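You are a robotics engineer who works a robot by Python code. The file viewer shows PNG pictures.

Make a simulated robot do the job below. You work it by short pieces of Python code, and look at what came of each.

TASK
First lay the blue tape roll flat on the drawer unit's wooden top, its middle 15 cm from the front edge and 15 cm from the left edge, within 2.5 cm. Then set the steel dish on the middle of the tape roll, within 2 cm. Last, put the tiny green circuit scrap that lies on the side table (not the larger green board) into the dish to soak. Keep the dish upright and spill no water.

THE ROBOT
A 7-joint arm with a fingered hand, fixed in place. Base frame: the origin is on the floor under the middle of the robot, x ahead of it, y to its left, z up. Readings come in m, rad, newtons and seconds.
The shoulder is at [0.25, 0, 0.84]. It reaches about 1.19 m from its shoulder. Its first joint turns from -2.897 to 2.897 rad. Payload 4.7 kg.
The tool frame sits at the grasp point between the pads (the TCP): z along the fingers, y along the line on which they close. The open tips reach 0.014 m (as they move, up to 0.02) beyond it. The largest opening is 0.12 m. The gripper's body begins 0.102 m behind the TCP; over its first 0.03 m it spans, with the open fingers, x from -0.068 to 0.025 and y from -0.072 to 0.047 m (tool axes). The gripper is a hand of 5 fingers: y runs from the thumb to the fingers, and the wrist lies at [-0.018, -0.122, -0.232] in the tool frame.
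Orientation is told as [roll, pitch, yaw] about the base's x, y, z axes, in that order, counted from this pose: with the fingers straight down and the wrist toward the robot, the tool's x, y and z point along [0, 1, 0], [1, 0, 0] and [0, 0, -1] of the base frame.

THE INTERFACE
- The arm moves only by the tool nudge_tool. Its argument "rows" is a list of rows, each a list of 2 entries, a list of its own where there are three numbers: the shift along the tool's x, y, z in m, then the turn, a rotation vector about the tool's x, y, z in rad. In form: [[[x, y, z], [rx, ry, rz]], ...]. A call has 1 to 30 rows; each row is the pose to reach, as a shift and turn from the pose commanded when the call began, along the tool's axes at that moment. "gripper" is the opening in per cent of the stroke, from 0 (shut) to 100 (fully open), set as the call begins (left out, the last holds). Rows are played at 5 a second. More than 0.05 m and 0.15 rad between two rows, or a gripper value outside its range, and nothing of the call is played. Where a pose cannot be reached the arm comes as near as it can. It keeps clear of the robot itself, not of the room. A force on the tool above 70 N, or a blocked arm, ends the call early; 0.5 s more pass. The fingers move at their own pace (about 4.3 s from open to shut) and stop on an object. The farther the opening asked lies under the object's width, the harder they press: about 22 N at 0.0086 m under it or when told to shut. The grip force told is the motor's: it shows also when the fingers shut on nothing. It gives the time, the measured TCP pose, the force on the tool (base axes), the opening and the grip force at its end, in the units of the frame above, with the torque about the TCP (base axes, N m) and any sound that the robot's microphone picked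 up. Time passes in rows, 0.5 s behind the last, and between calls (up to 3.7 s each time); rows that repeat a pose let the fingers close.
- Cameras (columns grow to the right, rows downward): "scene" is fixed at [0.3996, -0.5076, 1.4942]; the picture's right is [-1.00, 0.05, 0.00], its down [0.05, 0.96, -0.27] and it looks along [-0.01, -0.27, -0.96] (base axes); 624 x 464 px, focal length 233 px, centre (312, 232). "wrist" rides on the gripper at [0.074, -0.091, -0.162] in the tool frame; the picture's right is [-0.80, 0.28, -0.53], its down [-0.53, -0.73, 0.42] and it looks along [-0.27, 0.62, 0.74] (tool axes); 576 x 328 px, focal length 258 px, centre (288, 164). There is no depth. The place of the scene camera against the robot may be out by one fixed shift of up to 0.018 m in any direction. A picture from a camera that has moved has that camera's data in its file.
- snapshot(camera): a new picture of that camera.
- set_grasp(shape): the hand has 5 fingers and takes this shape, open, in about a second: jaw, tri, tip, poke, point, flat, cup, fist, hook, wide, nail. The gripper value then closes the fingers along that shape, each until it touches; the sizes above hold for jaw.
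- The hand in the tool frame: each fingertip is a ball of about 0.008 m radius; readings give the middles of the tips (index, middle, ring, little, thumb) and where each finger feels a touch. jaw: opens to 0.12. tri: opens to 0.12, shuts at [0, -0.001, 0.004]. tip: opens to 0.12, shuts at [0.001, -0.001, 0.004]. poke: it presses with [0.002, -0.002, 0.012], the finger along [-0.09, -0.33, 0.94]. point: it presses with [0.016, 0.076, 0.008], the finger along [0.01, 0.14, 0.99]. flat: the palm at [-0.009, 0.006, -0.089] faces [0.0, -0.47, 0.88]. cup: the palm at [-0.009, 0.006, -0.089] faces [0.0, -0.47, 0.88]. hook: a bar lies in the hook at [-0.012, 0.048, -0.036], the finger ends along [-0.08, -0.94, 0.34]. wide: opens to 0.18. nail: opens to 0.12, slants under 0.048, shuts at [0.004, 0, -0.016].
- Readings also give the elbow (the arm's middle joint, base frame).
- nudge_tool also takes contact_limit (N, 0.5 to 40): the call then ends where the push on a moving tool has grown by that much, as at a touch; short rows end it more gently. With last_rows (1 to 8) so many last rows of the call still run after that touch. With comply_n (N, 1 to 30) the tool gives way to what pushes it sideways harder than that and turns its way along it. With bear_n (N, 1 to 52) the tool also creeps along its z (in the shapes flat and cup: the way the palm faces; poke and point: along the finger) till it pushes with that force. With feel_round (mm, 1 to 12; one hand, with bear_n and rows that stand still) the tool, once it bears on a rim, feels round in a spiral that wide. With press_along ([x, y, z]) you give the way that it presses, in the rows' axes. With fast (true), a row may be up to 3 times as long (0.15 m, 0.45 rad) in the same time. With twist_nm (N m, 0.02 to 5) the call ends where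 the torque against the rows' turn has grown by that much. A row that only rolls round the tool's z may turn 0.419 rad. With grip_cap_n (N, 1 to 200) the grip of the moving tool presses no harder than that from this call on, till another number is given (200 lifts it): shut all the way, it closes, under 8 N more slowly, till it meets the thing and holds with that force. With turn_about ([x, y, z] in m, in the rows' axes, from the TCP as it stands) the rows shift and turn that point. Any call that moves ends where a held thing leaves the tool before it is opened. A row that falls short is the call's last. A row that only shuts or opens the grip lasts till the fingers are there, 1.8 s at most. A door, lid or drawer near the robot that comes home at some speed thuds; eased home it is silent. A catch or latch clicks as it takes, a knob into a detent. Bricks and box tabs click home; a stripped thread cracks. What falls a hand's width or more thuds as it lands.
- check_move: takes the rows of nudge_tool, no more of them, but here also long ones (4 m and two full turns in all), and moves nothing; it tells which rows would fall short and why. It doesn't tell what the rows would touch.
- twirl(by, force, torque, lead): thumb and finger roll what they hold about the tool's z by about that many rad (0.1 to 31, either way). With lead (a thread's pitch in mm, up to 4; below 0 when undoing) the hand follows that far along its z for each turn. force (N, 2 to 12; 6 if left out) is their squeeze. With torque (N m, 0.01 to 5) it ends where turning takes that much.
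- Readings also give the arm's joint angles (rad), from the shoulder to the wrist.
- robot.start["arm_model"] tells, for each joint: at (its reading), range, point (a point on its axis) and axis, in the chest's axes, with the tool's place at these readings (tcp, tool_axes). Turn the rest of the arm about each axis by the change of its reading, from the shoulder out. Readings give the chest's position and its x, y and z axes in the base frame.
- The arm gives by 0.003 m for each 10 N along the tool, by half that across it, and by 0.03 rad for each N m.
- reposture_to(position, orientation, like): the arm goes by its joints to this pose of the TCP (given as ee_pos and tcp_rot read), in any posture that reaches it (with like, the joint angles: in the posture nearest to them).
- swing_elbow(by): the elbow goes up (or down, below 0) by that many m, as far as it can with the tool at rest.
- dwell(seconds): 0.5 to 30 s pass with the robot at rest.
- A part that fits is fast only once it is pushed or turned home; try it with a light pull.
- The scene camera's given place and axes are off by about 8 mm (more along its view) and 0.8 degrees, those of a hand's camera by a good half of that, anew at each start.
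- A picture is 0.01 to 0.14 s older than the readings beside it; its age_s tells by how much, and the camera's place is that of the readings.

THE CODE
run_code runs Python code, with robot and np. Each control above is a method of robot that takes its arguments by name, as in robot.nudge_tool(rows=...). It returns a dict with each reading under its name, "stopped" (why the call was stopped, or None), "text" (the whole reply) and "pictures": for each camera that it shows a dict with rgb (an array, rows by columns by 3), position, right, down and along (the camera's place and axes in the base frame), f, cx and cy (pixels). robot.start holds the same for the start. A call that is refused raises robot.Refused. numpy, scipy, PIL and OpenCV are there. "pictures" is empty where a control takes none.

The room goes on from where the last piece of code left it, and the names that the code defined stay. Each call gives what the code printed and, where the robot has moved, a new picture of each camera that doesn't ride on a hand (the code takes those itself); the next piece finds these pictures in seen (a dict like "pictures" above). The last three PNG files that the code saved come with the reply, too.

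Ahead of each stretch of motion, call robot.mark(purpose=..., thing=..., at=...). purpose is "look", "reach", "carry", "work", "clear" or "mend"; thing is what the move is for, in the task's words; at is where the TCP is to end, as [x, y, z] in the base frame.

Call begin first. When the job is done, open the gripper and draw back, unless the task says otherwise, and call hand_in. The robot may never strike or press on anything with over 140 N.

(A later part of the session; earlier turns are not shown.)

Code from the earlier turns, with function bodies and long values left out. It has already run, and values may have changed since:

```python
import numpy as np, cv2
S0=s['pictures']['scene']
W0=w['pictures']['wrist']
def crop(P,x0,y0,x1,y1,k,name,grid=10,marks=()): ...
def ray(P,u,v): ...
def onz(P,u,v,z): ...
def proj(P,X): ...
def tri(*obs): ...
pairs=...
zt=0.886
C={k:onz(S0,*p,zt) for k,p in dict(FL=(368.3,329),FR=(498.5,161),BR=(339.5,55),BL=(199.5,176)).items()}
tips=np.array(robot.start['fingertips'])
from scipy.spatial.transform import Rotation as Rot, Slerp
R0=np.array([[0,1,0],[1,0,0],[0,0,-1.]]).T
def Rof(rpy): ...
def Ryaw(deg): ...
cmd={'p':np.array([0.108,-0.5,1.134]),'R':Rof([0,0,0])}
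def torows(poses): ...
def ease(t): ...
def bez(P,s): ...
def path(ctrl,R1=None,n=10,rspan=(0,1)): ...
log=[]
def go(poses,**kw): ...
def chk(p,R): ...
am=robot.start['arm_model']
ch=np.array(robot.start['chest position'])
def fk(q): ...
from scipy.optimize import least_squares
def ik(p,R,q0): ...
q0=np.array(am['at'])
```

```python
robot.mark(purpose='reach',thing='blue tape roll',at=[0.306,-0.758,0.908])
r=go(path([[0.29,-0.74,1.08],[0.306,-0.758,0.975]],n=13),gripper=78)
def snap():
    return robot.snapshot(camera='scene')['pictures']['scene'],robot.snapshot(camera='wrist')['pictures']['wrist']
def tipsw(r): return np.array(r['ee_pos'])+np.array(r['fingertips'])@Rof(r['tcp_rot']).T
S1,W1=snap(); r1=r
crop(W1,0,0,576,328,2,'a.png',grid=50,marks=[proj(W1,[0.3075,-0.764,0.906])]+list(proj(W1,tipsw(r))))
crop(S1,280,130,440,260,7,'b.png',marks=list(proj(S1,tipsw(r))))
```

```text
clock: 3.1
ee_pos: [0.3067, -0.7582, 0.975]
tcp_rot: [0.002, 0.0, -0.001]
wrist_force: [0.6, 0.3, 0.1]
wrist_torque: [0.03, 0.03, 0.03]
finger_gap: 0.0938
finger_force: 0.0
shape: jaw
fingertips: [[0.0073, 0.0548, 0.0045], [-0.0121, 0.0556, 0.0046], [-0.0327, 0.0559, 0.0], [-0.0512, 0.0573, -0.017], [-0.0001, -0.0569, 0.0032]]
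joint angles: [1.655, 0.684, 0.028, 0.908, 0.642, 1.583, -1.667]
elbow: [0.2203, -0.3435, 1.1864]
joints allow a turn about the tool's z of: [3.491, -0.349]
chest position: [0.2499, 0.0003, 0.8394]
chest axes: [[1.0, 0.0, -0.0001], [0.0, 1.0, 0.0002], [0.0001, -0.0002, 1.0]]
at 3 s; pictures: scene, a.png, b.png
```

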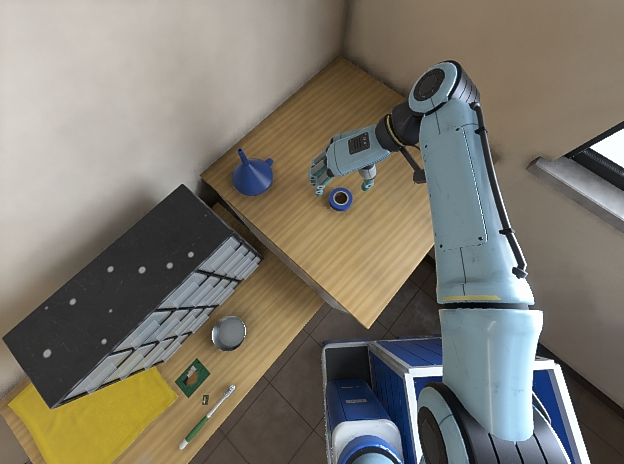

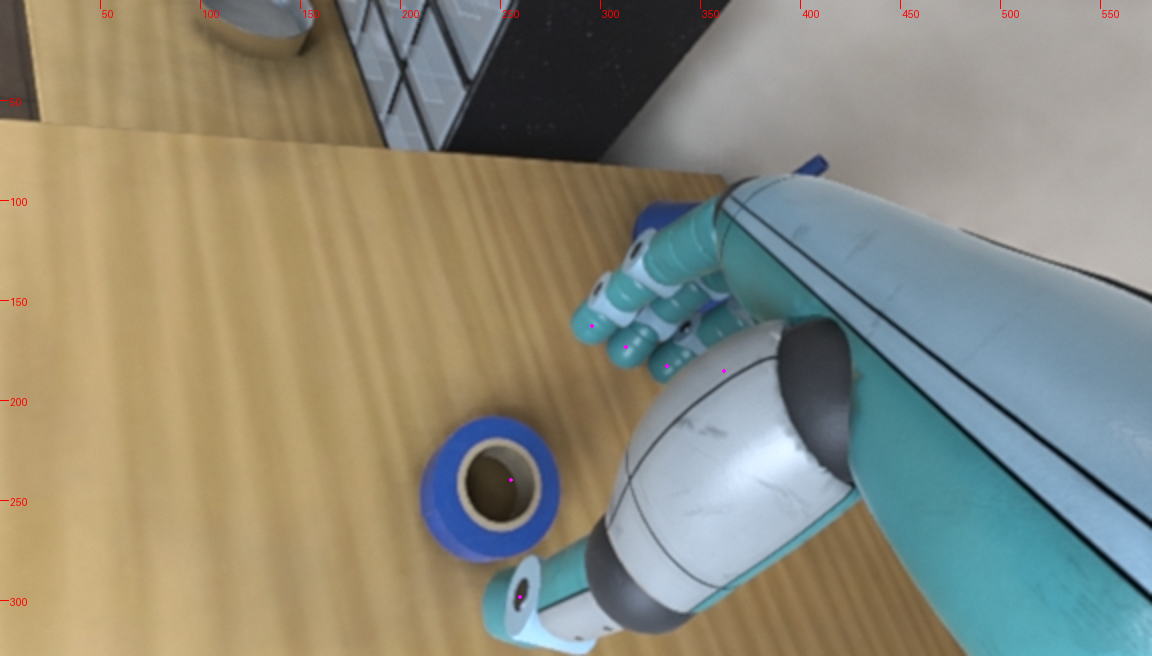

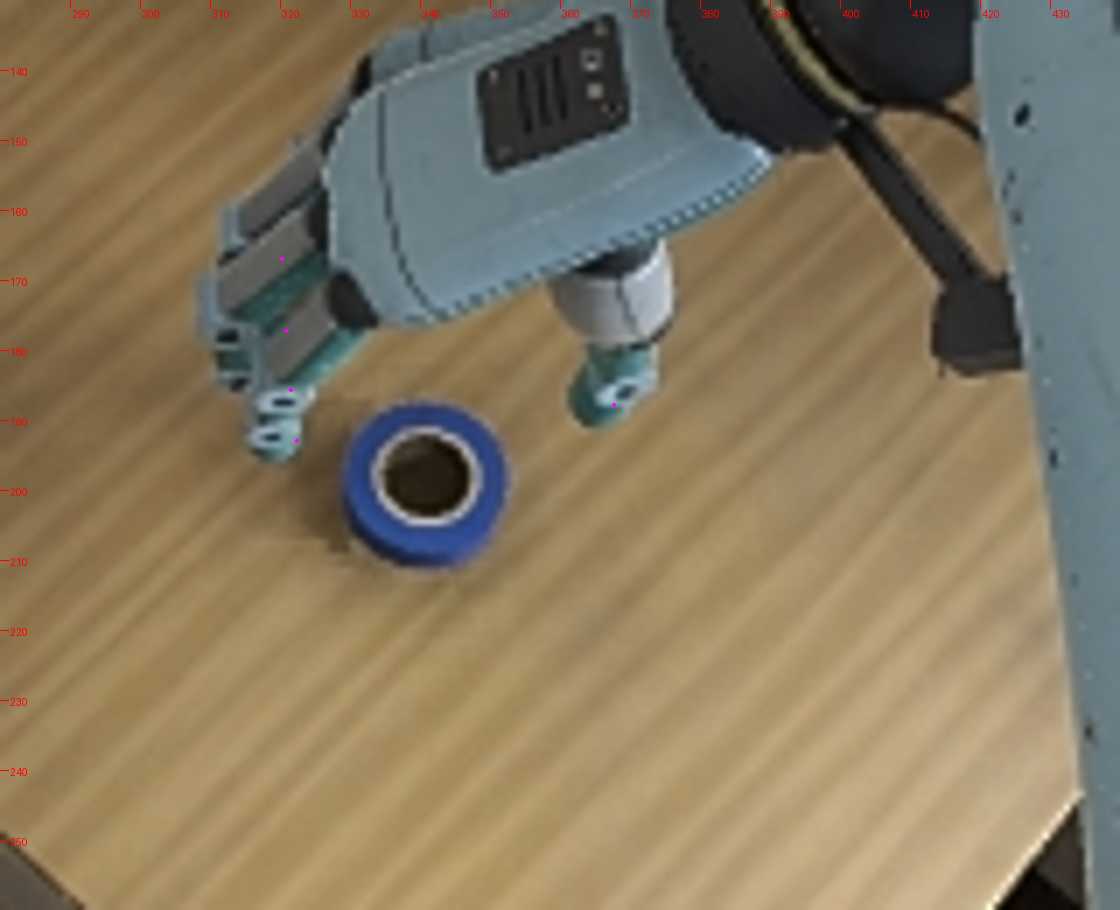

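```python
crop(W1,195,190,305,328,8,'a.png')
crop(W1,280,60,430,200,7,'b.png',marks=list(proj(W1,tipsw(r1))))
crop(W1,80,0,200,80,9,'c.png')
print(tri((S0,340.9,197.8),(W1,249.5,242.5)))
print(tri((S0,199.5,176),(W1,361.5,87.5)))
```

```text
(array([ 0.30605182, -0.76414073,  0.89917642]), [array([0.2, 0.9]), array([2.6, 0.4])])
(array([ 0.70799048, -0.86387159,  0.88637476]), [array([-0.1, -0.7]), array([-0.9, -0.3])])
at 3 s; pictures: a.png, b.png, c.png
```

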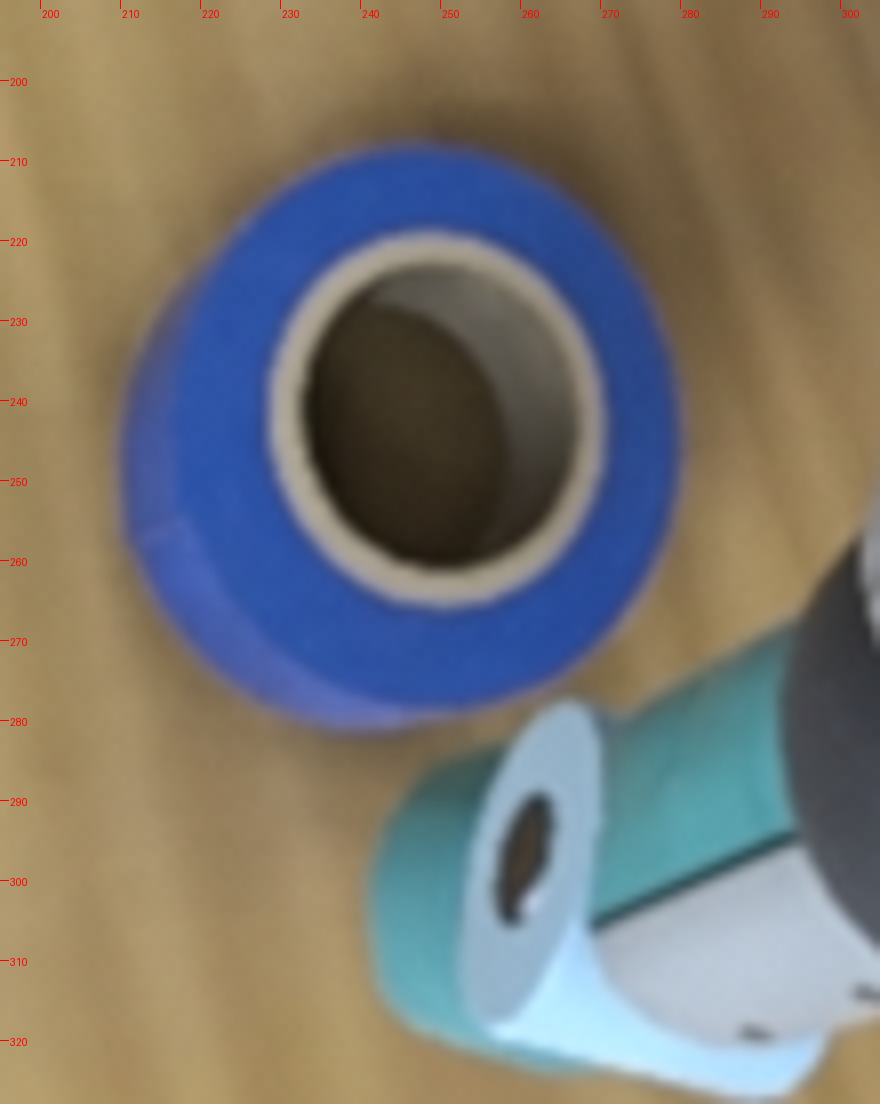

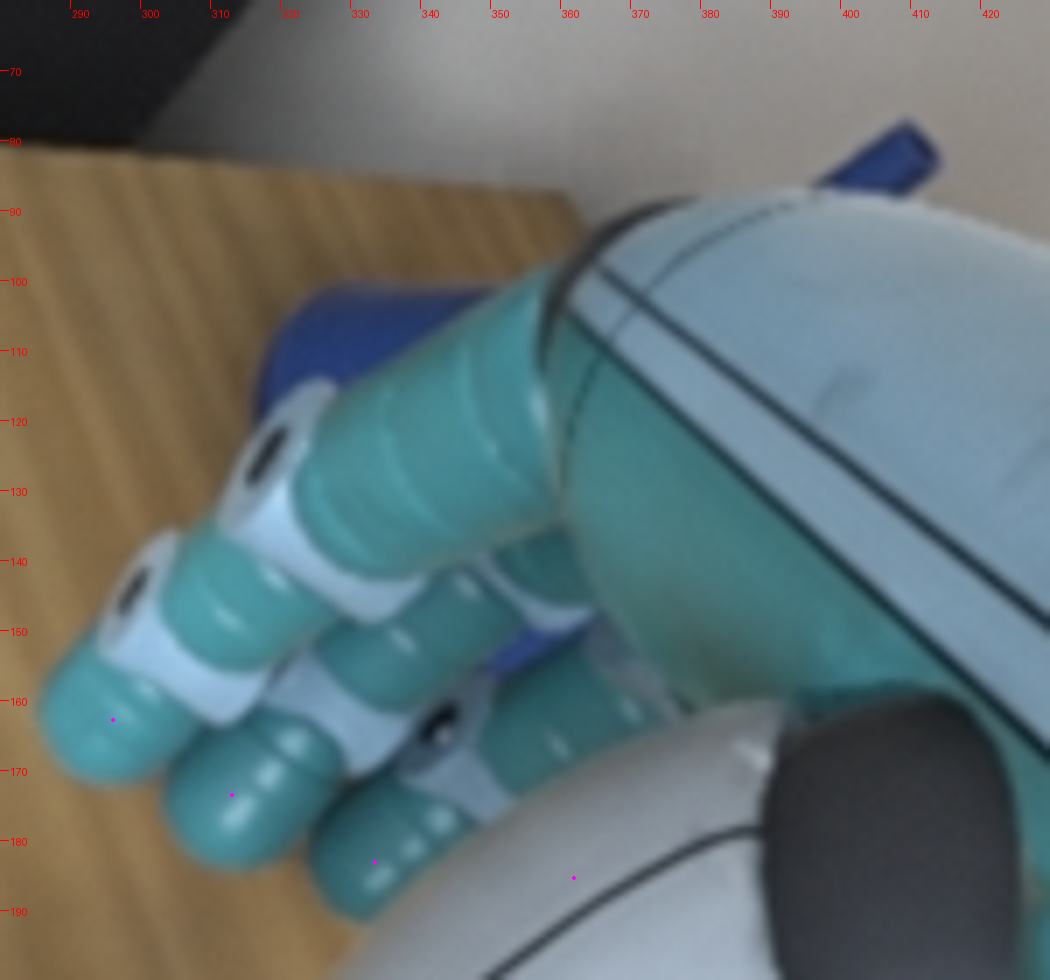

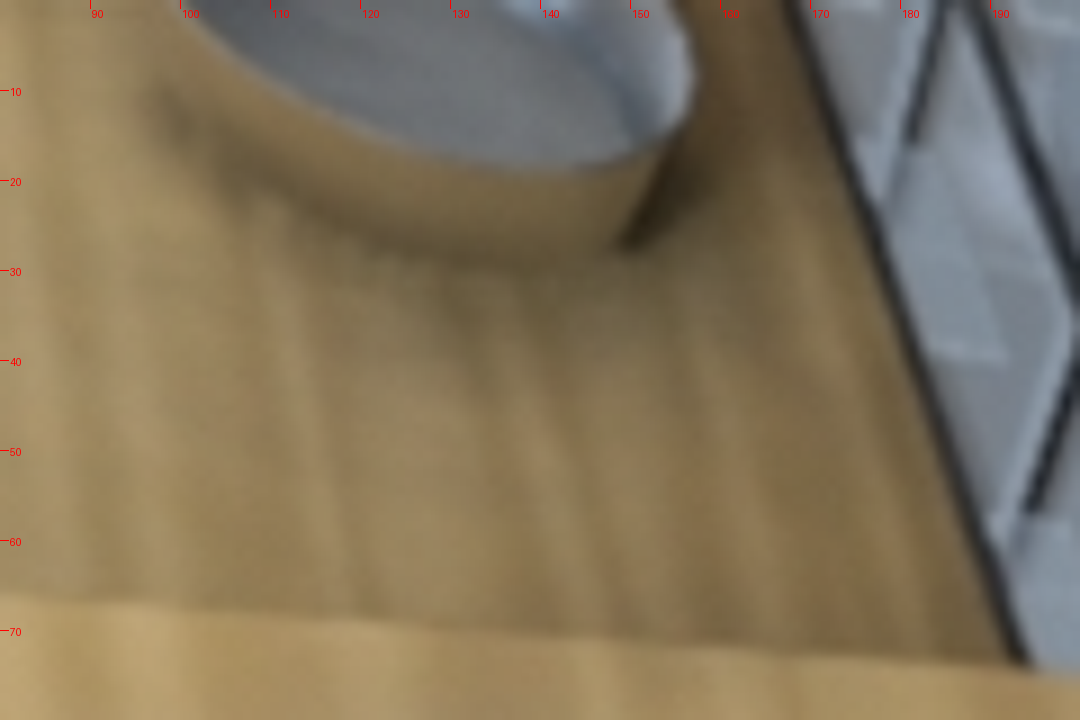

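```python
def corr(P,d):
    B=np.array([P['right'],P['down'],P['along']]).T
    B2=B@Rot.from_rotvec(d[3:6]).as_matrix()
    Q=dict(P); Q.update(position=np.array(P['position'])+B@d[:3],right=B2[:,0],down=B2[:,1],along=B2[:,2]); return Q
th=np.linspace(0,2*np.pi,361)
def circ(c,R): return np.array(c)+R*np.c_[np.cos(th),np.sin(th),0*th]
def rcirc(P,c,R,uv):
    out=[]
    for u,v in uv:
        X=onz(P,u,v,c[2]); d=X-c; n=np.linalg.norm(d); Y=c+d/n*R
        t=proj(P,Y+1e-4*np.array([-d[1],d[0],0])/n)-proj(P,Y); t/=np.linalg.norm(t); e=np.array([u,v])-proj(P,Y)
        out.append(t[0]*e[1]-t[1]*e[0])
    return np.array(out)
def rline(P,A,B,uv):
    n=np.cross(A-P['position'],B-P['position']); l=np.array([n@P['right']/P['f'],n@P['down']/P['f']])
    uv=np.array(uv,float); return ((uv-[P['cx'],P['cy']])@l+n@P['along'])/np.linalg.norm(l)
par=dict(s=np.zeros(6),w=np.zeros(6),top=np.array([0.267,-0.426,np.radians(-45),0.62,0.62,0.886]),tape=np.array([0.306,-0.764,0.032,0.021,0.018,0.019]),zs=np.array([0.737]),
  fun=np.array([0.554,-0.85,1.0]))
for k in 'ABCD': par[k]=tri((S0,*pairs[k][0]),(W0,*pairs[k][1]))[0][:2]
for k in ('tb1','tb2'): par[k]=tri((S0,*pairs[k][0]),(W0,*pairs[k][1]))[0]
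def corners(t):
    FL=np.array([t[0],t[1],t[5]]); b=np.array([np.cos(t[2]),np.sin(t[2]),0]); rr=np.array([b[1],-b[0],0])
    return FL,FL+rr*t[3],FL+rr*t[3]+b*t[4],FL+b*t[4]
def base_terms(p):
    S=corr(S0,p['s']); w0=corr(W0,p['w']); w1=corr(W1,p['w']); o={}
    o['prior']=np.r_[p['s'][:3]/0.011,p['s'][3:]/0.01,p['w'][:3]/0.003,p['w'][3:]/0.006]
    FL,FR,BR,BL=corners(p['top'])
    o['corn']=np.r_[proj(S,FL)-(368.3,329),proj(S,FR)-(498.5,161),(proj(S,BR)-(339.5,55))/2,proj(S,BL)-(199.5,176),proj(w0,FL)-(206.7,159.2),proj(w1,BL)-(360.7,87.6)]/0.7
    o['line']=np.r_[rline(w1,FL,BL,[(82,66.2),(140,70.2),(190,73.7),(285,81),(330,85)]),rline(w0,FL,BL,[(222,156.8),(288,147.6)]),rline(w0,FL,FR,[(250,287),(232,235)])]/0.8
    t=p['tape']; ct=np.array([t[0],t[1],p['top'][5]+t[5]]); cb=ct-[0,0,t[5]]
    o['tapeS']=np.r_[proj(S,ct)-(340.9,197.9),rcirc(S,ct,t[2],[(329,198),(352.8,198),(340.5,187.2)])]/0.3
    o['tapeW']=np.r_[rcirc(w1,ct,t[2],[(246,207.6),(280.5,244),(226,216),(270,217),(272,269),(248,278.7),(217,250)]),rcirc(w1,ct,t[3],[(248.5,218.6),(228.5,241),(270.8,243),(250.5,265.8)]),
        rcirc(w1,ct,t[4],[(249,222.7),(232.7,241),(267.4,243),(250.5,261.4)]),rcirc(w1,cb,t[4],[(258.8,247),(252,232.5),(242,228)]),rcirc(w1,cb,t[2],[(209.7,249),(239,281.5),(219,272)])]/0.7
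    T0=tipsw(robot.start); T1=tipsw(r1)
    o['tipS']=np.r_[(proj(S,T0[:4])-[(457.7,297.7),(453.7,283.5),(452.5,269.8),(460.8,254.7)]).ravel()/1.0,(proj(S,T1[[0,4]])-[(319.3,192.5),(364.9,187.4)]).ravel()/0.7]
    o['tipW']=(proj(w1,T1[:3])-[(295.5,162.5),(313,174.3),(333.5,182.3)]).ravel()/1.0
    o['pts']=np.concatenate([np.r_[proj(S,X)-pairs[k][0],proj(w0,X)-pairs[k][1]] for k,X in [(k,np.r_[p[k],p['zs']+0.0015]) for k in 'ABCD']+[(k,p[k]) for k in ('tb1','tb2')]])/0.7
    o['fun']=np.r_[proj(S,p['fun'])-(239.8,149.8),proj(w1,p['fun'])-(411.7,80.3)]/0.6
    return o
terms=[base_terms]
def solve(show=True):
    keys=list(par); sz=np.cumsum([0]+[len(par[k]) for k in keys])
    un=lambda x:{k:x[sz[i]:sz[i+1]] for i,k in enumerate(keys)}
    def allt(p):
        o={}
        for t in terms:o.update(t(p))
        return o
    s=least_squares(lambda x:np.concatenate(list(allt(un(x)).values())),np.concatenate([par[k] for k in keys]),x_scale=0.01,loss='soft_l1',f_scale=2)
    par.update(un(s.x)); sd=un(np.sqrt(np.diag(np.linalg.pinv(s.jac.T@s.jac))))
    for k in keys: print(k,par[k].round(4),'+-',sd[k].round(4))
    if show:
        for k,v in allt(par).items(): print(k,v.round(1))
np.set_printoptions(suppress=True,linewidth=200)
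solve()
```

```text
s [0.0074 0.0056 0.0032 0.0071 0.0015 0.0018] +- [0.0031 0.0026 0.0017 0.0045 0.0054 0.0039]
w [ 0.0006  0.0006 -0.0006  0.0026 -0.001   0.0028] +- [0.0009 0.0009 0.0014 0.0031 0.0034 0.0045]
top [ 0.2636 -0.4274 -0.7871  0.6107  0.6068  0.8958] +- [0.0016 0.0012 0.0035 0.0045 0.0028 0.0018]
tape [ 0.3008 -0.757   0.0318  0.0209  0.0171  0.0194] +- [0.0008 0.0009 0.0004 0.0004 0.0003 0.001 ]
zs [0.7511] +- [0.0056]
fun [ 0.5413 -0.8424  1.0219] +- [0.0024 0.0016 0.0017]
A [ 0.7281 -0.3585] +- [0.0048 0.0026]
B [ 0.6862 -0.3177] +- [0.0045 0.0028]
C [ 0.7422 -0.2617] +- [0.0051 0.0032]
D [ 0.7833 -0.3017] +- [0.0053 0.003 ]
tb1 [ 0.6853 -0.2165  0.7589] +- [0.0052 0.0036 0.0067]
tb2 [ 0.7359 -0.1667  0.758 ] +- [0.0059 0.0042 0.0071]
prior [ 0.7  0.5  0.3  0.7  0.1  0.2  0.2  0.2 -0.2  0.4 -0.2  0.5]
corn [-0.7 -0.2 -0.2 -0.5 -0.6  0.1  0.6 -1.1  0.3 -0.6 -0.4 -1. ]
line [ 0.3 -0.2 -0.5 -0.3  0.5  0.  -0.6 -1.2 -0.1]
tapeS [ 0.2  0.5  0.2 -0.1  0.1]
tapeW [-0.1 -0.5  0.6  0.6 -0.1 -0.8  0.   0.1  0.  -0.2  0.1 -0.1  0.   0.   0.4  0.6 -0.7 -0.4 -0.4  0.2  0.4]
tipS [-0.  -0.3  0.8  0.1  0.5 -0.2 -0.6  1.1 -0.4 -0.5 -0.6 -0.7]
tipW [ 0.2  0.4 -0.2 -0.7 -0.3  0.7]
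pts [-0.1  0.2  0.   0.3 -0.  -0.2 -0.2 -0.1 -0.  -0.4 -0.3 -0.4  0.1  0.2  0.4  0.   0.   0.   0.   0.   0.   0.2  0.2  0.2]
fun [-0.1  0.5  0.3  0.1]
at 3 s; pictures: none, as the robot has not moved
```

```python
robot.mark(purpose='reach',thing='blue tape roll',at=[0.301,-0.752,0.912])
r=go(path([[0.301,-0.752,0.955],[0.301,-0.752,0.912]],n=7))
S2,W2=snap(); r2=r
if abs(r['wrist_force'][2])<4:
    r=go([(cmd['p'],cmd['R'])],gripper=42,grip_cap_n=10)
S3,W3=snap(); r3=r
t=par['tape']; ct=np.array([t[0],t[1],par['top'][5]+t[5]])
crop(W2,150,100,450,328,4,'a.png',grid=20,marks=list(proj(corr(W2,par['w']),circ(ct,t[2])[::10]))+list(proj(corr(W2,par['w']),circ(ct,t[3])[::10])))
crop(W3,150,100,450,328,4,'b.png',grid=20,marks=list(proj(corr(W3,par['w']),circ(ct,t[2])[::10])))
```

```text
clock: 4.9
ee_pos: [0.3008, -0.7514, 0.9119]
tcp_rot: [0.0, 0.0, -0.001]
wrist_force: [-0.4, 0.0, -0.2]
wrist_torque: [0.01, 0.02, -0.03]
finger_gap: 0.0938
finger_force: 0.1
shape: jaw
fingertips: [[0.0073, 0.0548, 0.0045], [-0.0121, 0.0556, 0.0046], [-0.0327, 0.0559, 0.0], [-0.0512, 0.0573, -0.017], [-0.0001, -0.0569, 0.0032]]
joint angles: [1.663, 0.637, 0.103, 1.028, 0.646, 1.47, -1.763]
elbow: [0.2179, -0.338, 1.1864]
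joints allow a turn about the tool's z of: [3.84, -0.698]
chest position: [0.2499, 0.0003, 0.8394]
chest axes: [[1.0, 0.0, -0.0001], [0.0, 1.0, 0.0002], [0.0001, -0.0002, 1.0]]
clock: 6.6
ee_pos: [0.3021, -0.7535, 0.9119]
tcp_rot: [0.0, 0.0, -0.001]
wrist_force: [0.3, -0.7, 0.0]
mean force: [0.14, 0.01, -0.08]
wrist_torque: [0.01, 0.0, 0.03]
finger_gap: 0.0535
finger_force: 9.5
shape: jaw
fingertips: [[0.0073, 0.0343, 0.0036], [-0.0132, 0.0366, 0.0041], [-0.0323, 0.0291, -0.0009], [-0.0504, 0.0325, -0.0136], [0.0001, -0.0376, 0.0027]]
touch: [[0.0043, 0.0296, 0.0036], [-0.013, 0.0304, 0.0049], -, -, [0.0004, -0.0306, 0.0037]]
joint angles: [1.663, 0.639, 0.103, 1.026, 0.646, 1.47, -1.763]
elbow: [0.219, -0.3408, 1.1876]
joints allow a turn about the tool's z of: [3.84, -0.698]
chest position: [0.2499, 0.0003, 0.8394]
chest axes: [[1.0, 0.0, -0.0001], [0.0, 1.0, 0.0002], [0.0001, -0.0002, 1.0]]
at 7 s; pictures: scene, a.png, b.png
```

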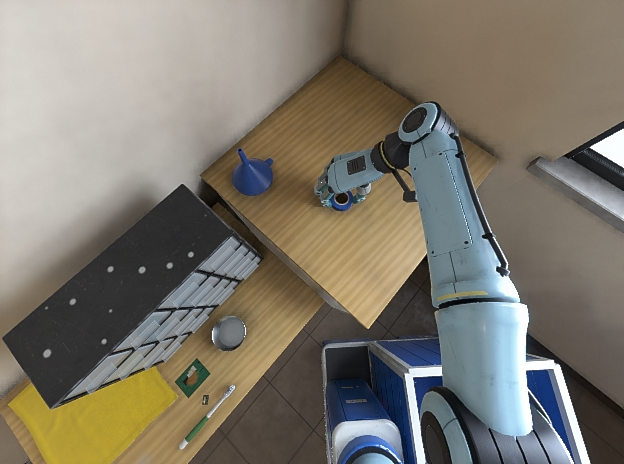

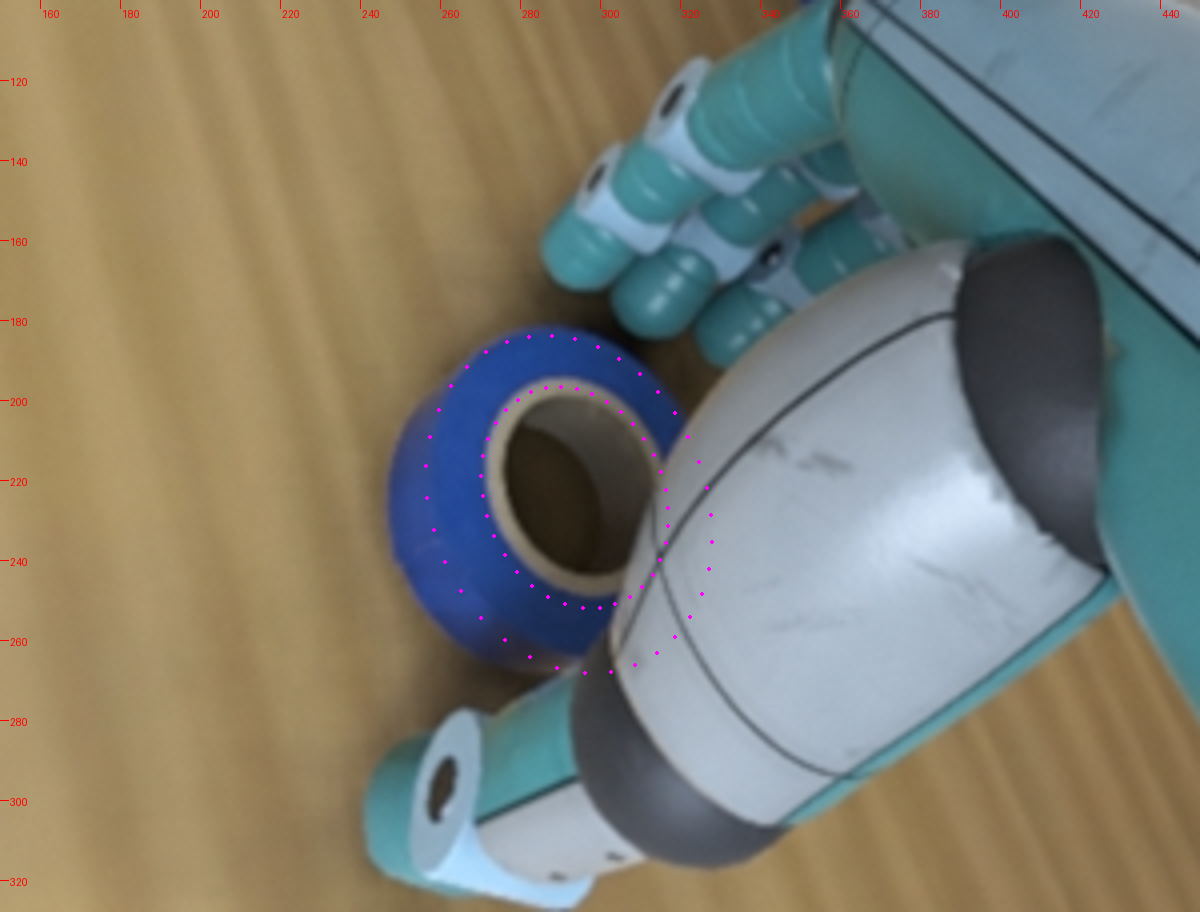

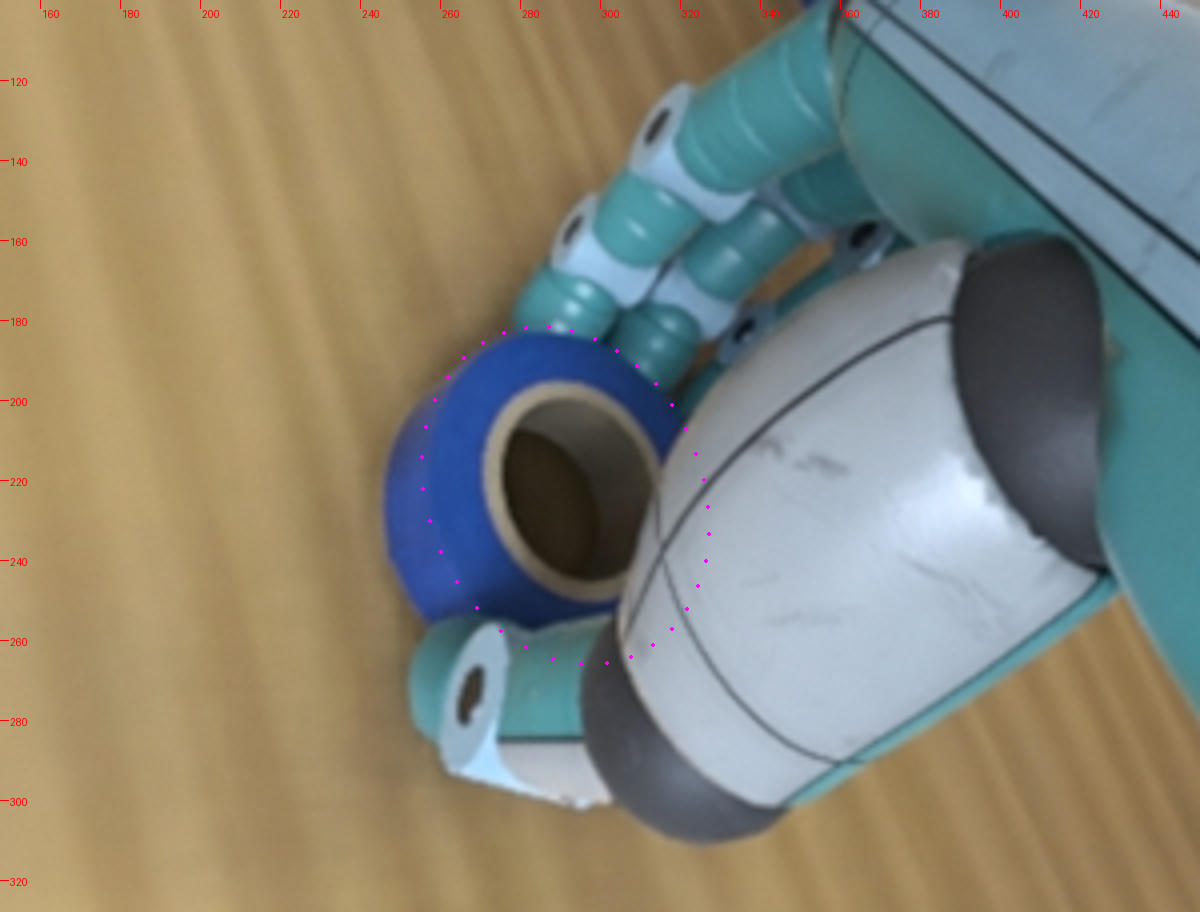

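```python
FL,FR,BR,BL=corners(par['top']); ub=(BL-FL)/np.linalg.norm(BL-FL); ur=(FR-FL)/np.linalg.norm(FR-FL)
goal=FL+0.15*ub+0.15*ur; print(goal)
g=np.array([goal[0]+0.0003,goal[1]+0.005,0.9115])
robot.mark(purpose='carry',thing='blue tape roll',at=g.tolist())
r=go(path([cmd['p']+[0,0,0.05],g+[0,0,0.05],g],n=13)+[(g,cmd['R'])]*2)
S4,W4=snap(); r4=r
ct=goal+[0,0,t[5]]
crop(W4,0,0,576,328,2,'a.png',grid=50,marks=list(proj(corr(W4,par['w']),circ(ct,t[2])[::10])))
crop(S4,300,170,440,340,6,'b.png',grid=20,marks=list(proj(corr(S4,par['s']),circ(ct,t[2])[::20])))
```

```text
[ 0.26327012 -0.63955509  0.89580744]
clock: 10.3
ee_pos: [0.2647, -0.6348, 0.9103]
tcp_rot: [0.0, 0.0, -0.001]
wrist_force: [0.4, 0.3, -0.1]
mean force: [0.23, -0.24, -0.41]
wrist_torque: [0.0, -0.02, 0.04]
finger_gap: 0.0533
finger_force: 7.3
shape: jaw
fingertips: [[0.0073, 0.0343, 0.0036], [-0.0132, 0.0366, 0.0041], [-0.0323, 0.0291, -0.0009], [-0.0504, 0.0325, -0.0136], [-0.0006, -0.0387, 0.0029]]
touch: [[0.0041, 0.0282, 0.0051], [-0.0133, 0.0291, 0.0049], -, -, [-0.0001, -0.0298, 0.0028]]
joint angles: [1.735, 0.326, 0.22, 1.384, 0.649, 1.379, -1.918]
elbow: [0.2107, -0.2369, 1.2578]
joints allow a turn about the tool's z of: [1.396, -1.396]
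chest position: [0.2499, 0.0004, 0.8394]
chest axes: [[1.0, 0.0, -0.0001], [0.0, 1.0, 0.0002], [0.0001, -0.0002, 1.0]]
at 10 s; pictures: scene, a.png, b.png
```

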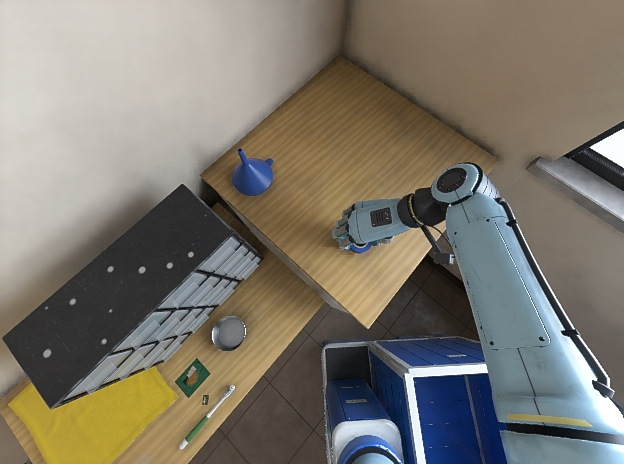

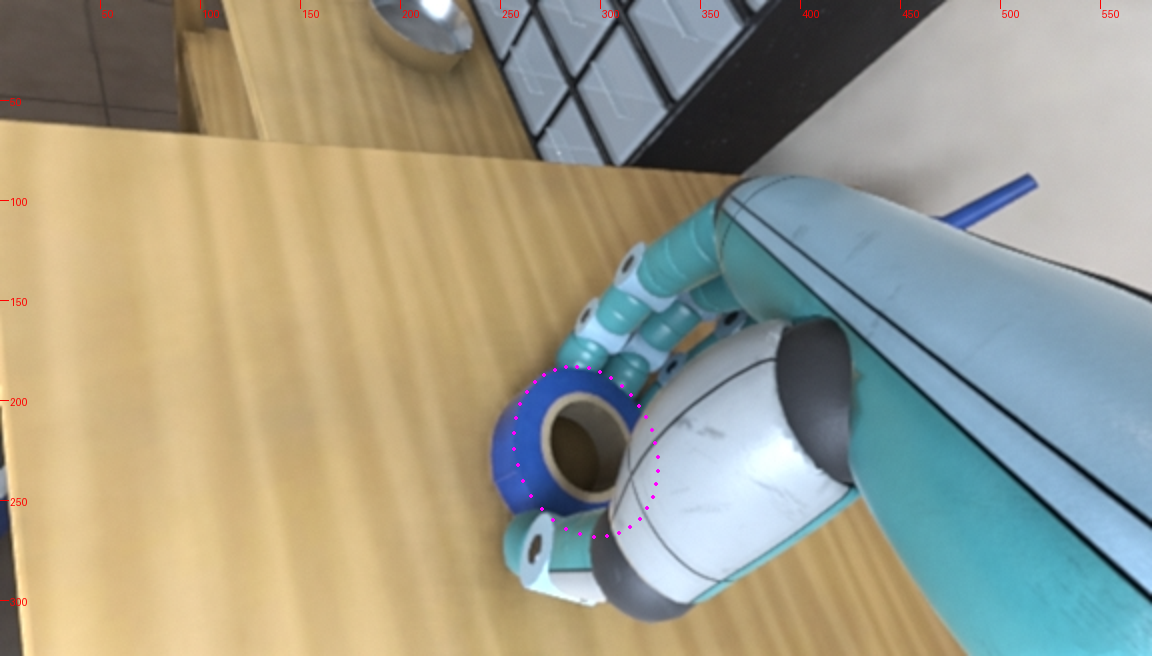

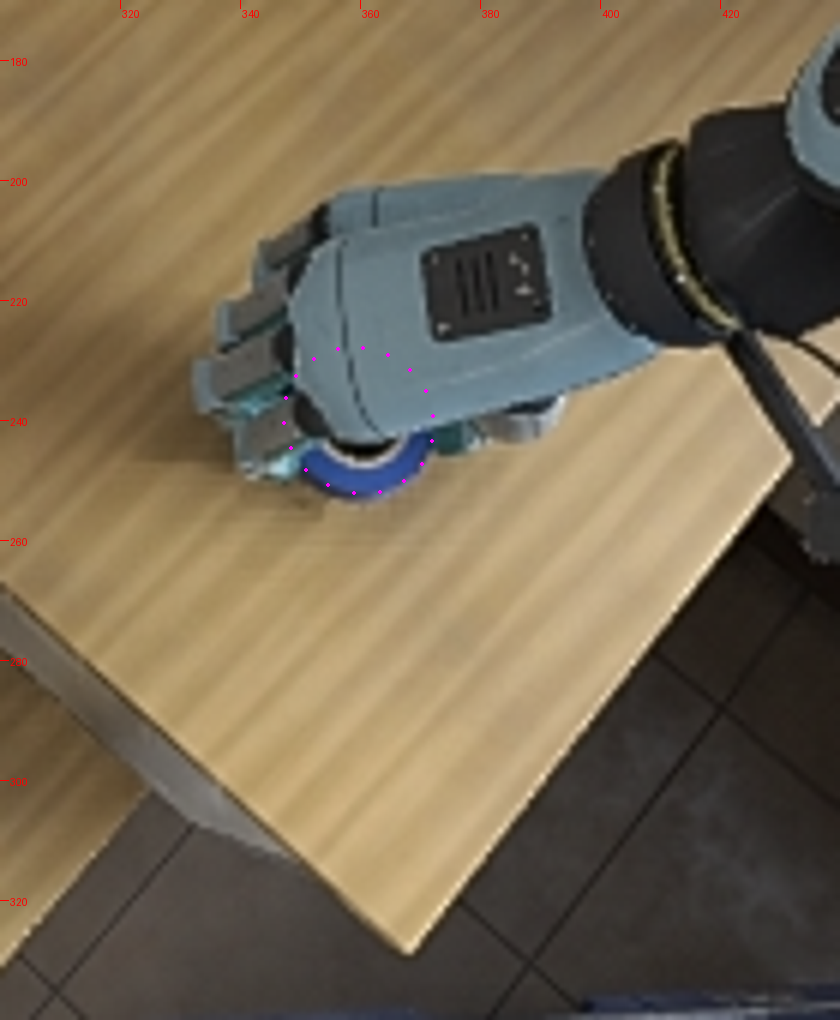

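```python
crop(W4,170,0,290,90,9,'a.png')
crop(S4,200,305,260,362,16,'b.png')
crop(W0,225,60,285,115,16,'c.png')
```

```text
at 10 s; pictures: a.png, b.png, c.png
```

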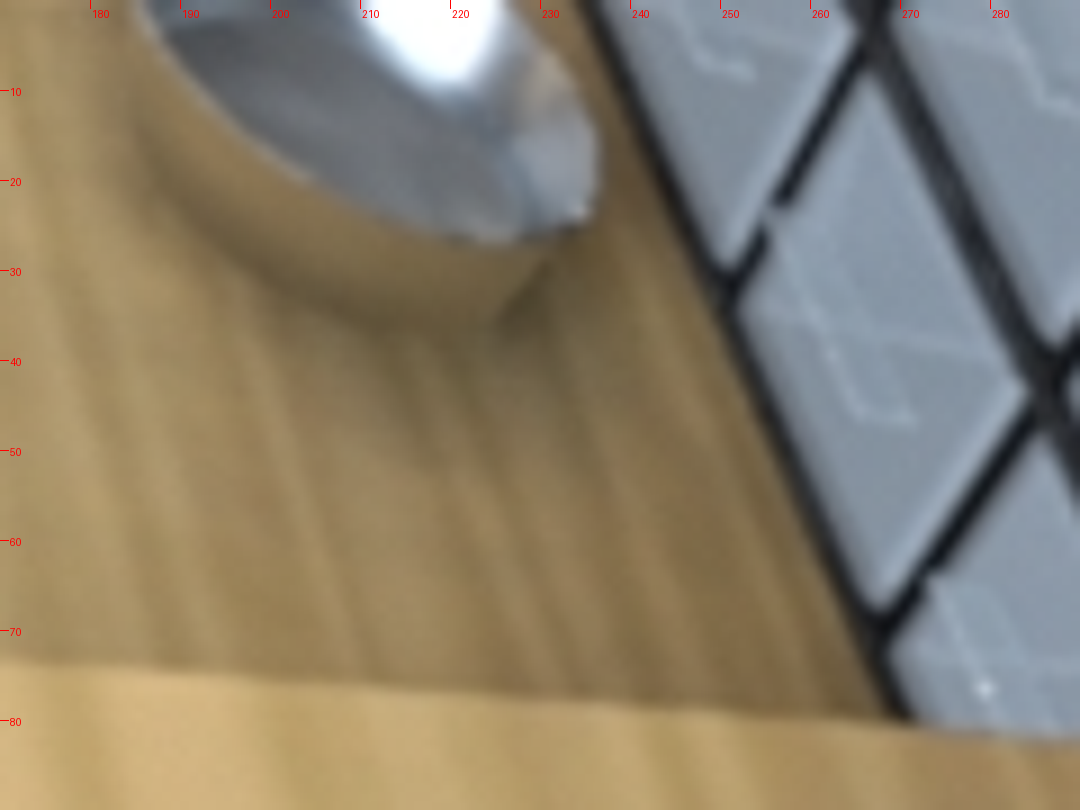

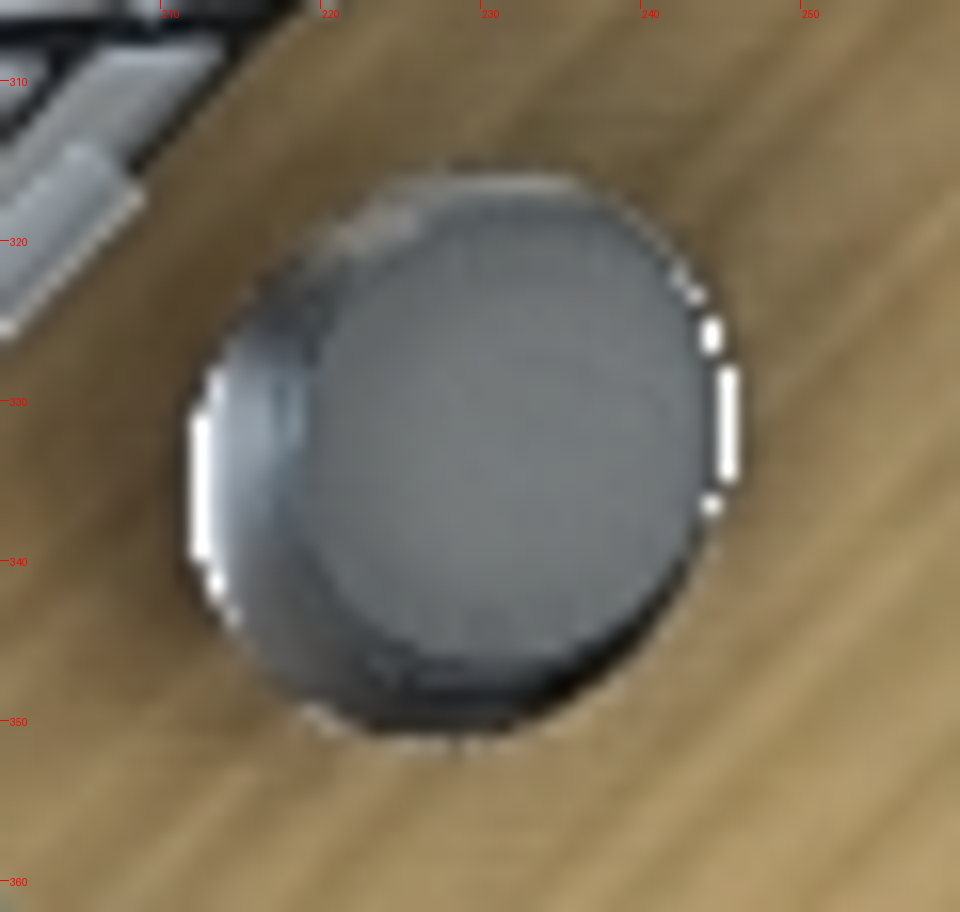

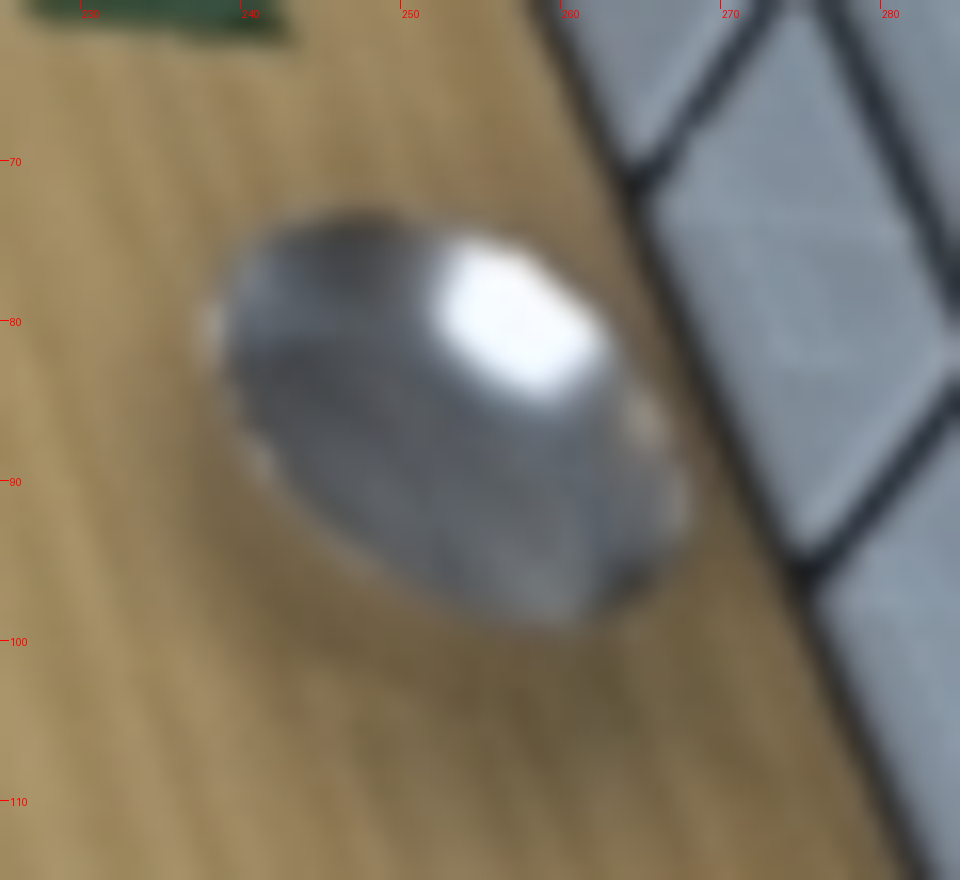

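```python
par['dish']=np.array([0.63,-0.423,0.78,0.047,0.042])
par['org']=np.array([-0.632,np.radians(45)])
def dish_terms(p):
    S=corr(S0,p['s']); w0=corr(W0,p['w']); w1=corr(W1,p['w']); w4=corr(W4,p['w']); d=p['dish']; c=d[:3]; cb=np.r_[d[:2],p['zs']]; o={}
    o['dS']=rcirc(S,c,d[3],[(211.7,335.5),(246.1,331.5),(231,315.7),(227,351.3),(240,346),(216.5,322.7),(241.3,320),(216.5,347)])/0.4
    o['d0']=rcirc(w0,c,d[3],[(237.8,81),(247.5,72.8),(268.4,91),(259,99.7),(245,93),(262,78.7)])/0.6
    o['d1']=np.r_[rcirc(w1,c,d[3],[(100,0),(112,10.5),(125,16.6),(140,19.2),(153,15.7),(157.3,8)]),rcirc(w1,cb,d[4],[(135,29.5),(120,27),(148,28)])/2]/0.7
    o['d4']=np.r_[rcirc(w4,c,d[3],[(184.5,0.5),(192,11.5),(205,21.3),(225,27),(235.5,23.3),(236.6,17),(231,4)]),rcirc(w4,cb,d[4],[(215,36.3),(200,31),(190,23)])/2]/0.7
    FL,FR,BR,BL=corners(p['top'])
    o['l4']=np.r_[rline(w4,FL,BL,[(171,73.3),(289,82),(2,60.5)]),proj(w4,p['fun'])-(517,89.5)]/1.2
    A=np.array([0.55,p['org'][0],p['zs'][0]]); B=A+[np.cos(p['org'][1]),np.sin(p['org'][1]),0]
    o['org']=np.r_[rline(w4,A,B,[(233.7,0),(249,33),(268.7,80)]),rline(w1,A,B,[(166.8,0),(192.3,73)]),rline(w0,A,B,[(257.8,60),(281.3,115)])]/1.0
    return o
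terms.append(dish_terms); solve()
A=np.array([0.55,par['org'][0],par['zs'][0]]); n=np.array([-np.sin(par['org'][1]),np.cos(par['org'][1]),0]); print('dish centre to organiser',(par['dish'][:3]-A)@n)
S=corr(S0,par['s'])
for uv in ((233.5,232),(52,408.5)):
    o,d=ray(S,*uv); print(o+d*((A-o)@n)/(d@n))
```

```text
s [0.0067 0.0042 0.0021 0.0045 0.0018 0.0029] +- [0.003  0.0022 0.0015 0.0039 0.0051 0.0031]
w [ 0.0012  0.0008 -0.0004  0.0035 -0.0035  0.0036] +- [0.0008 0.0008 0.0012 0.0023 0.0025 0.003 ]
top [ 0.2642 -0.4266 -0.7881  0.6115  0.6071  0.8954] +- [0.0014 0.0011 0.0027 0.0043 0.0026 0.0015]
tape [ 0.301  -0.7571  0.0318  0.0209  0.0171  0.0194] +- [0.0008 0.0008 0.0003 0.0004 0.0003 0.001 ]
zs [0.75] +- [0.003]
fun [ 0.5425 -0.8429  1.021 ] +- [0.0021 0.0015 0.0015]
A [ 0.73   -0.3572] +- [0.0033 0.0023]
B [ 0.6881 -0.3162] +- [0.0032 0.0023]
C [ 0.7444 -0.2601] +- [0.0035 0.0025]
D [ 0.7856 -0.3003] +- [0.0037 0.0025]
tb1 [ 0.6882 -0.2142  0.7566] +- [0.0042 0.0029 0.0052]
tb2 [ 0.7393 -0.1641  0.7556] +- [0.0047 0.0033 0.0054]
dish [ 0.6315 -0.4221  0.7801  0.0477  0.0404] +- [0.002  0.0014 0.0018 0.0003 0.0027]
org [-0.6246  0.7842] +- [0.0041 0.0117]
prior [ 0.6  0.4  0.2  0.5  0.2  0.3  0.4  0.3 -0.1  0.6 -0.6  0.6]
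corn [-0.8 -0.2 -0.2 -0.4 -0.5  0.   0.8 -0.9  0.3 -0.9 -0.1 -1. ]
line [ 0.4 -0.1 -0.4 -0.2  0.5  0.3 -0.5 -1.4 -0.1]
tapeS [ 0.2  0.4  0.3 -0.1  0.1]
tapeW [-0.1 -0.5  0.6  0.6 -0.1 -0.8 -0.1  0.1 -0.  -0.2  0.1 -0.1 -0.   0.1  0.4  0.6 -0.7 -0.4 -0.3  0.2  0.4]
tipS [-0.1 -0.4  0.7  0.1  0.5 -0.1 -0.6  1.3 -0.2 -0.5 -0.5 -0.7]
tipW [ 0.2  0.3 -0.2 -0.8 -0.2  0.6]
pts [ 0.   0.3  0.3  0.2  0.1 -0.1  0.  -0.2  0.1 -0.3 -0.1 -0.5  0.3  0.4  0.7 -0.1  0.   0.1  0.1  0.1  0.   0.3  0.3  0.3]
fun [-0.3  0.9  0.2  0.2]
dS [ 0.5  0.6 -1.3 -1.  -0.  -0.7 -0.5 -0.3]
d0 [ 0.5  0.1  1.2  0.8 -0.3  1.6]
d1 [-1.3  0.   0.4  0.1 -0.6  0.1 -0.3  0.4  0.8]
d4 [ 0.7  0.9  0.8 -0.1  0.3 -0.2  1.1 -0.6 -0.4 -0.3]
l4 [-0.2 -0.2 -0.5  0.5  0.1]
org [-0.2  0.6 -0.1 -0.2 -0.   0.2 -0.1]
dish centre to organiser 0.0858121603613719
[ 0.53861538 -0.63598714  1.05346519]
[ 0.81870966 -0.35658533  1.05302147]
at 10 s; pictures: none, as the robot has not moved
```

```python
def Ryt(y,tl): return Ryaw(y)@Rot.from_rotvec([0,-np.radians(tl),0]).as_matrix()
sph=np.array([[-0.051,0.067,-0.022,.009],[-0.034,0.069,0,.009],[-0.052,0.072,-0.06,.011],[-0.054,0.03,-0.09,.014],[-0.054,-0.03,-0.12,.014],[-0.018,-0.075,-0.17,.042],[-0.018,-0.122,-0.232,.072]])
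dc=par['dish'][:3]
for y in (45,40,35,30,25):
    for tl in (0,5,10):
        R=Ryt(y,tl); p=np.r_[dc[:2],0.771]+R@[0.003,0,0]
        cl=(p+sph[:,:3]@R.T-A)@n-sph[:,3]
        q,e=ik(p,R,q0)
        print(y,tl,cl.round(3),q.round(2))
# wrist size check
for nm,SS,rr in (('a.png',S1,r1),('b.png',S4,r4)):
    P=corr(SS,par['s']); _,_,pts=fk(np.array(rr['joint angles'])); wv=pts[5]
    d=wv-P['position']; d/=np.linalg.norm(d); e1=np.cross(d,[1,0,0]); e1/=np.linalg.norm(e1); e2=np.cross(d,e1)
    crop(SS,330,40,540,280,4,nm,grid=20,marks=[proj(P,wv)]+list(proj(P,wv+0.072*(np.outer(np.cos(th[::8]),e1)+np.outer(np.sin(th[::8]),e2)))))
crop(S0,100,220,280,400,6,'c.png',grid=20,marks=[proj(S,A+s*np.array([n[1],-n[0],0])) for s in np.arange(0,0.4,0.02)])
```

```text
45 0 [ 0.029  0.046  0.026  0.021  0.021  0.029 -0.001] [ 1.04  0.27  0.35  1.64  0.69  1.17 -2.2 ]
45 5 [0.031 0.046 0.031 0.029 0.031 0.044 0.019] [ 1.05  0.22  0.38  1.68  0.74  1.1  -2.29]
45 10 [0.033 0.046 0.037 0.037 0.042 0.058 0.039] [ 1.06  0.17  0.41  1.71  0.8   1.04 -2.39]
40 0 [0.023 0.04  0.02  0.018 0.024 0.035 0.009] [ 1.05  0.25  0.36  1.66  0.72  1.12 -2.15]
40 5 [0.025 0.04  0.025 0.026 0.034 0.05  0.03 ] [ 1.05  0.2   0.39  1.7   0.77  1.05 -2.24]
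40 10 [0.028 0.04  0.031 0.035 0.045 0.065 0.05 ] [ 1.06  0.15  0.42  1.74  0.83  0.99 -2.34]
35 0 [0.018 0.034 0.014 0.016 0.027 0.042 0.02 ] [ 1.05  0.23  0.37  1.69  0.75  1.07 -2.11]
35 5 [0.02  0.034 0.019 0.024 0.037 0.057 0.04 ] [ 1.05  0.18  0.4   1.72  0.8   1.   -2.2 ]
35 10 [0.022 0.035 0.025 0.033 0.048 0.071 0.06 ] [ 1.06  0.13  0.43  1.76  0.86  0.93 -2.3 ]
30 0 [0.013 0.029 0.009 0.015 0.03  0.049 0.031] [ 1.05  0.21  0.38  1.71  0.79  1.02 -2.06]
30 5 [0.015 0.029 0.014 0.023 0.041 0.063 0.05 ] [ 1.05  0.15  0.41  1.75  0.84  0.95 -2.15]
30 10 [0.018 0.03  0.02  0.031 0.051 0.077 0.07 ] [ 1.05  0.1   0.44  1.78  0.9   0.88 -2.25]
25 0 [0.009 0.024 0.004 0.014 0.034 0.055 0.041] [ 1.05  0.18  0.39  1.74  0.82  0.96 -2.02]
25 5 [0.011 0.024 0.009 0.021 0.044 0.069 0.06 ] [ 1.05  0.13  0.42  1.77  0.87  0.89 -2.11]
25 10 [0.013 0.025 0.015 0.029 0.054 0.083 0.079] [ 1.05  0.08  0.46  1.8   0.93  0.82 -2.21]
at 10 s; pictures: a.png, b.png, c.png
```

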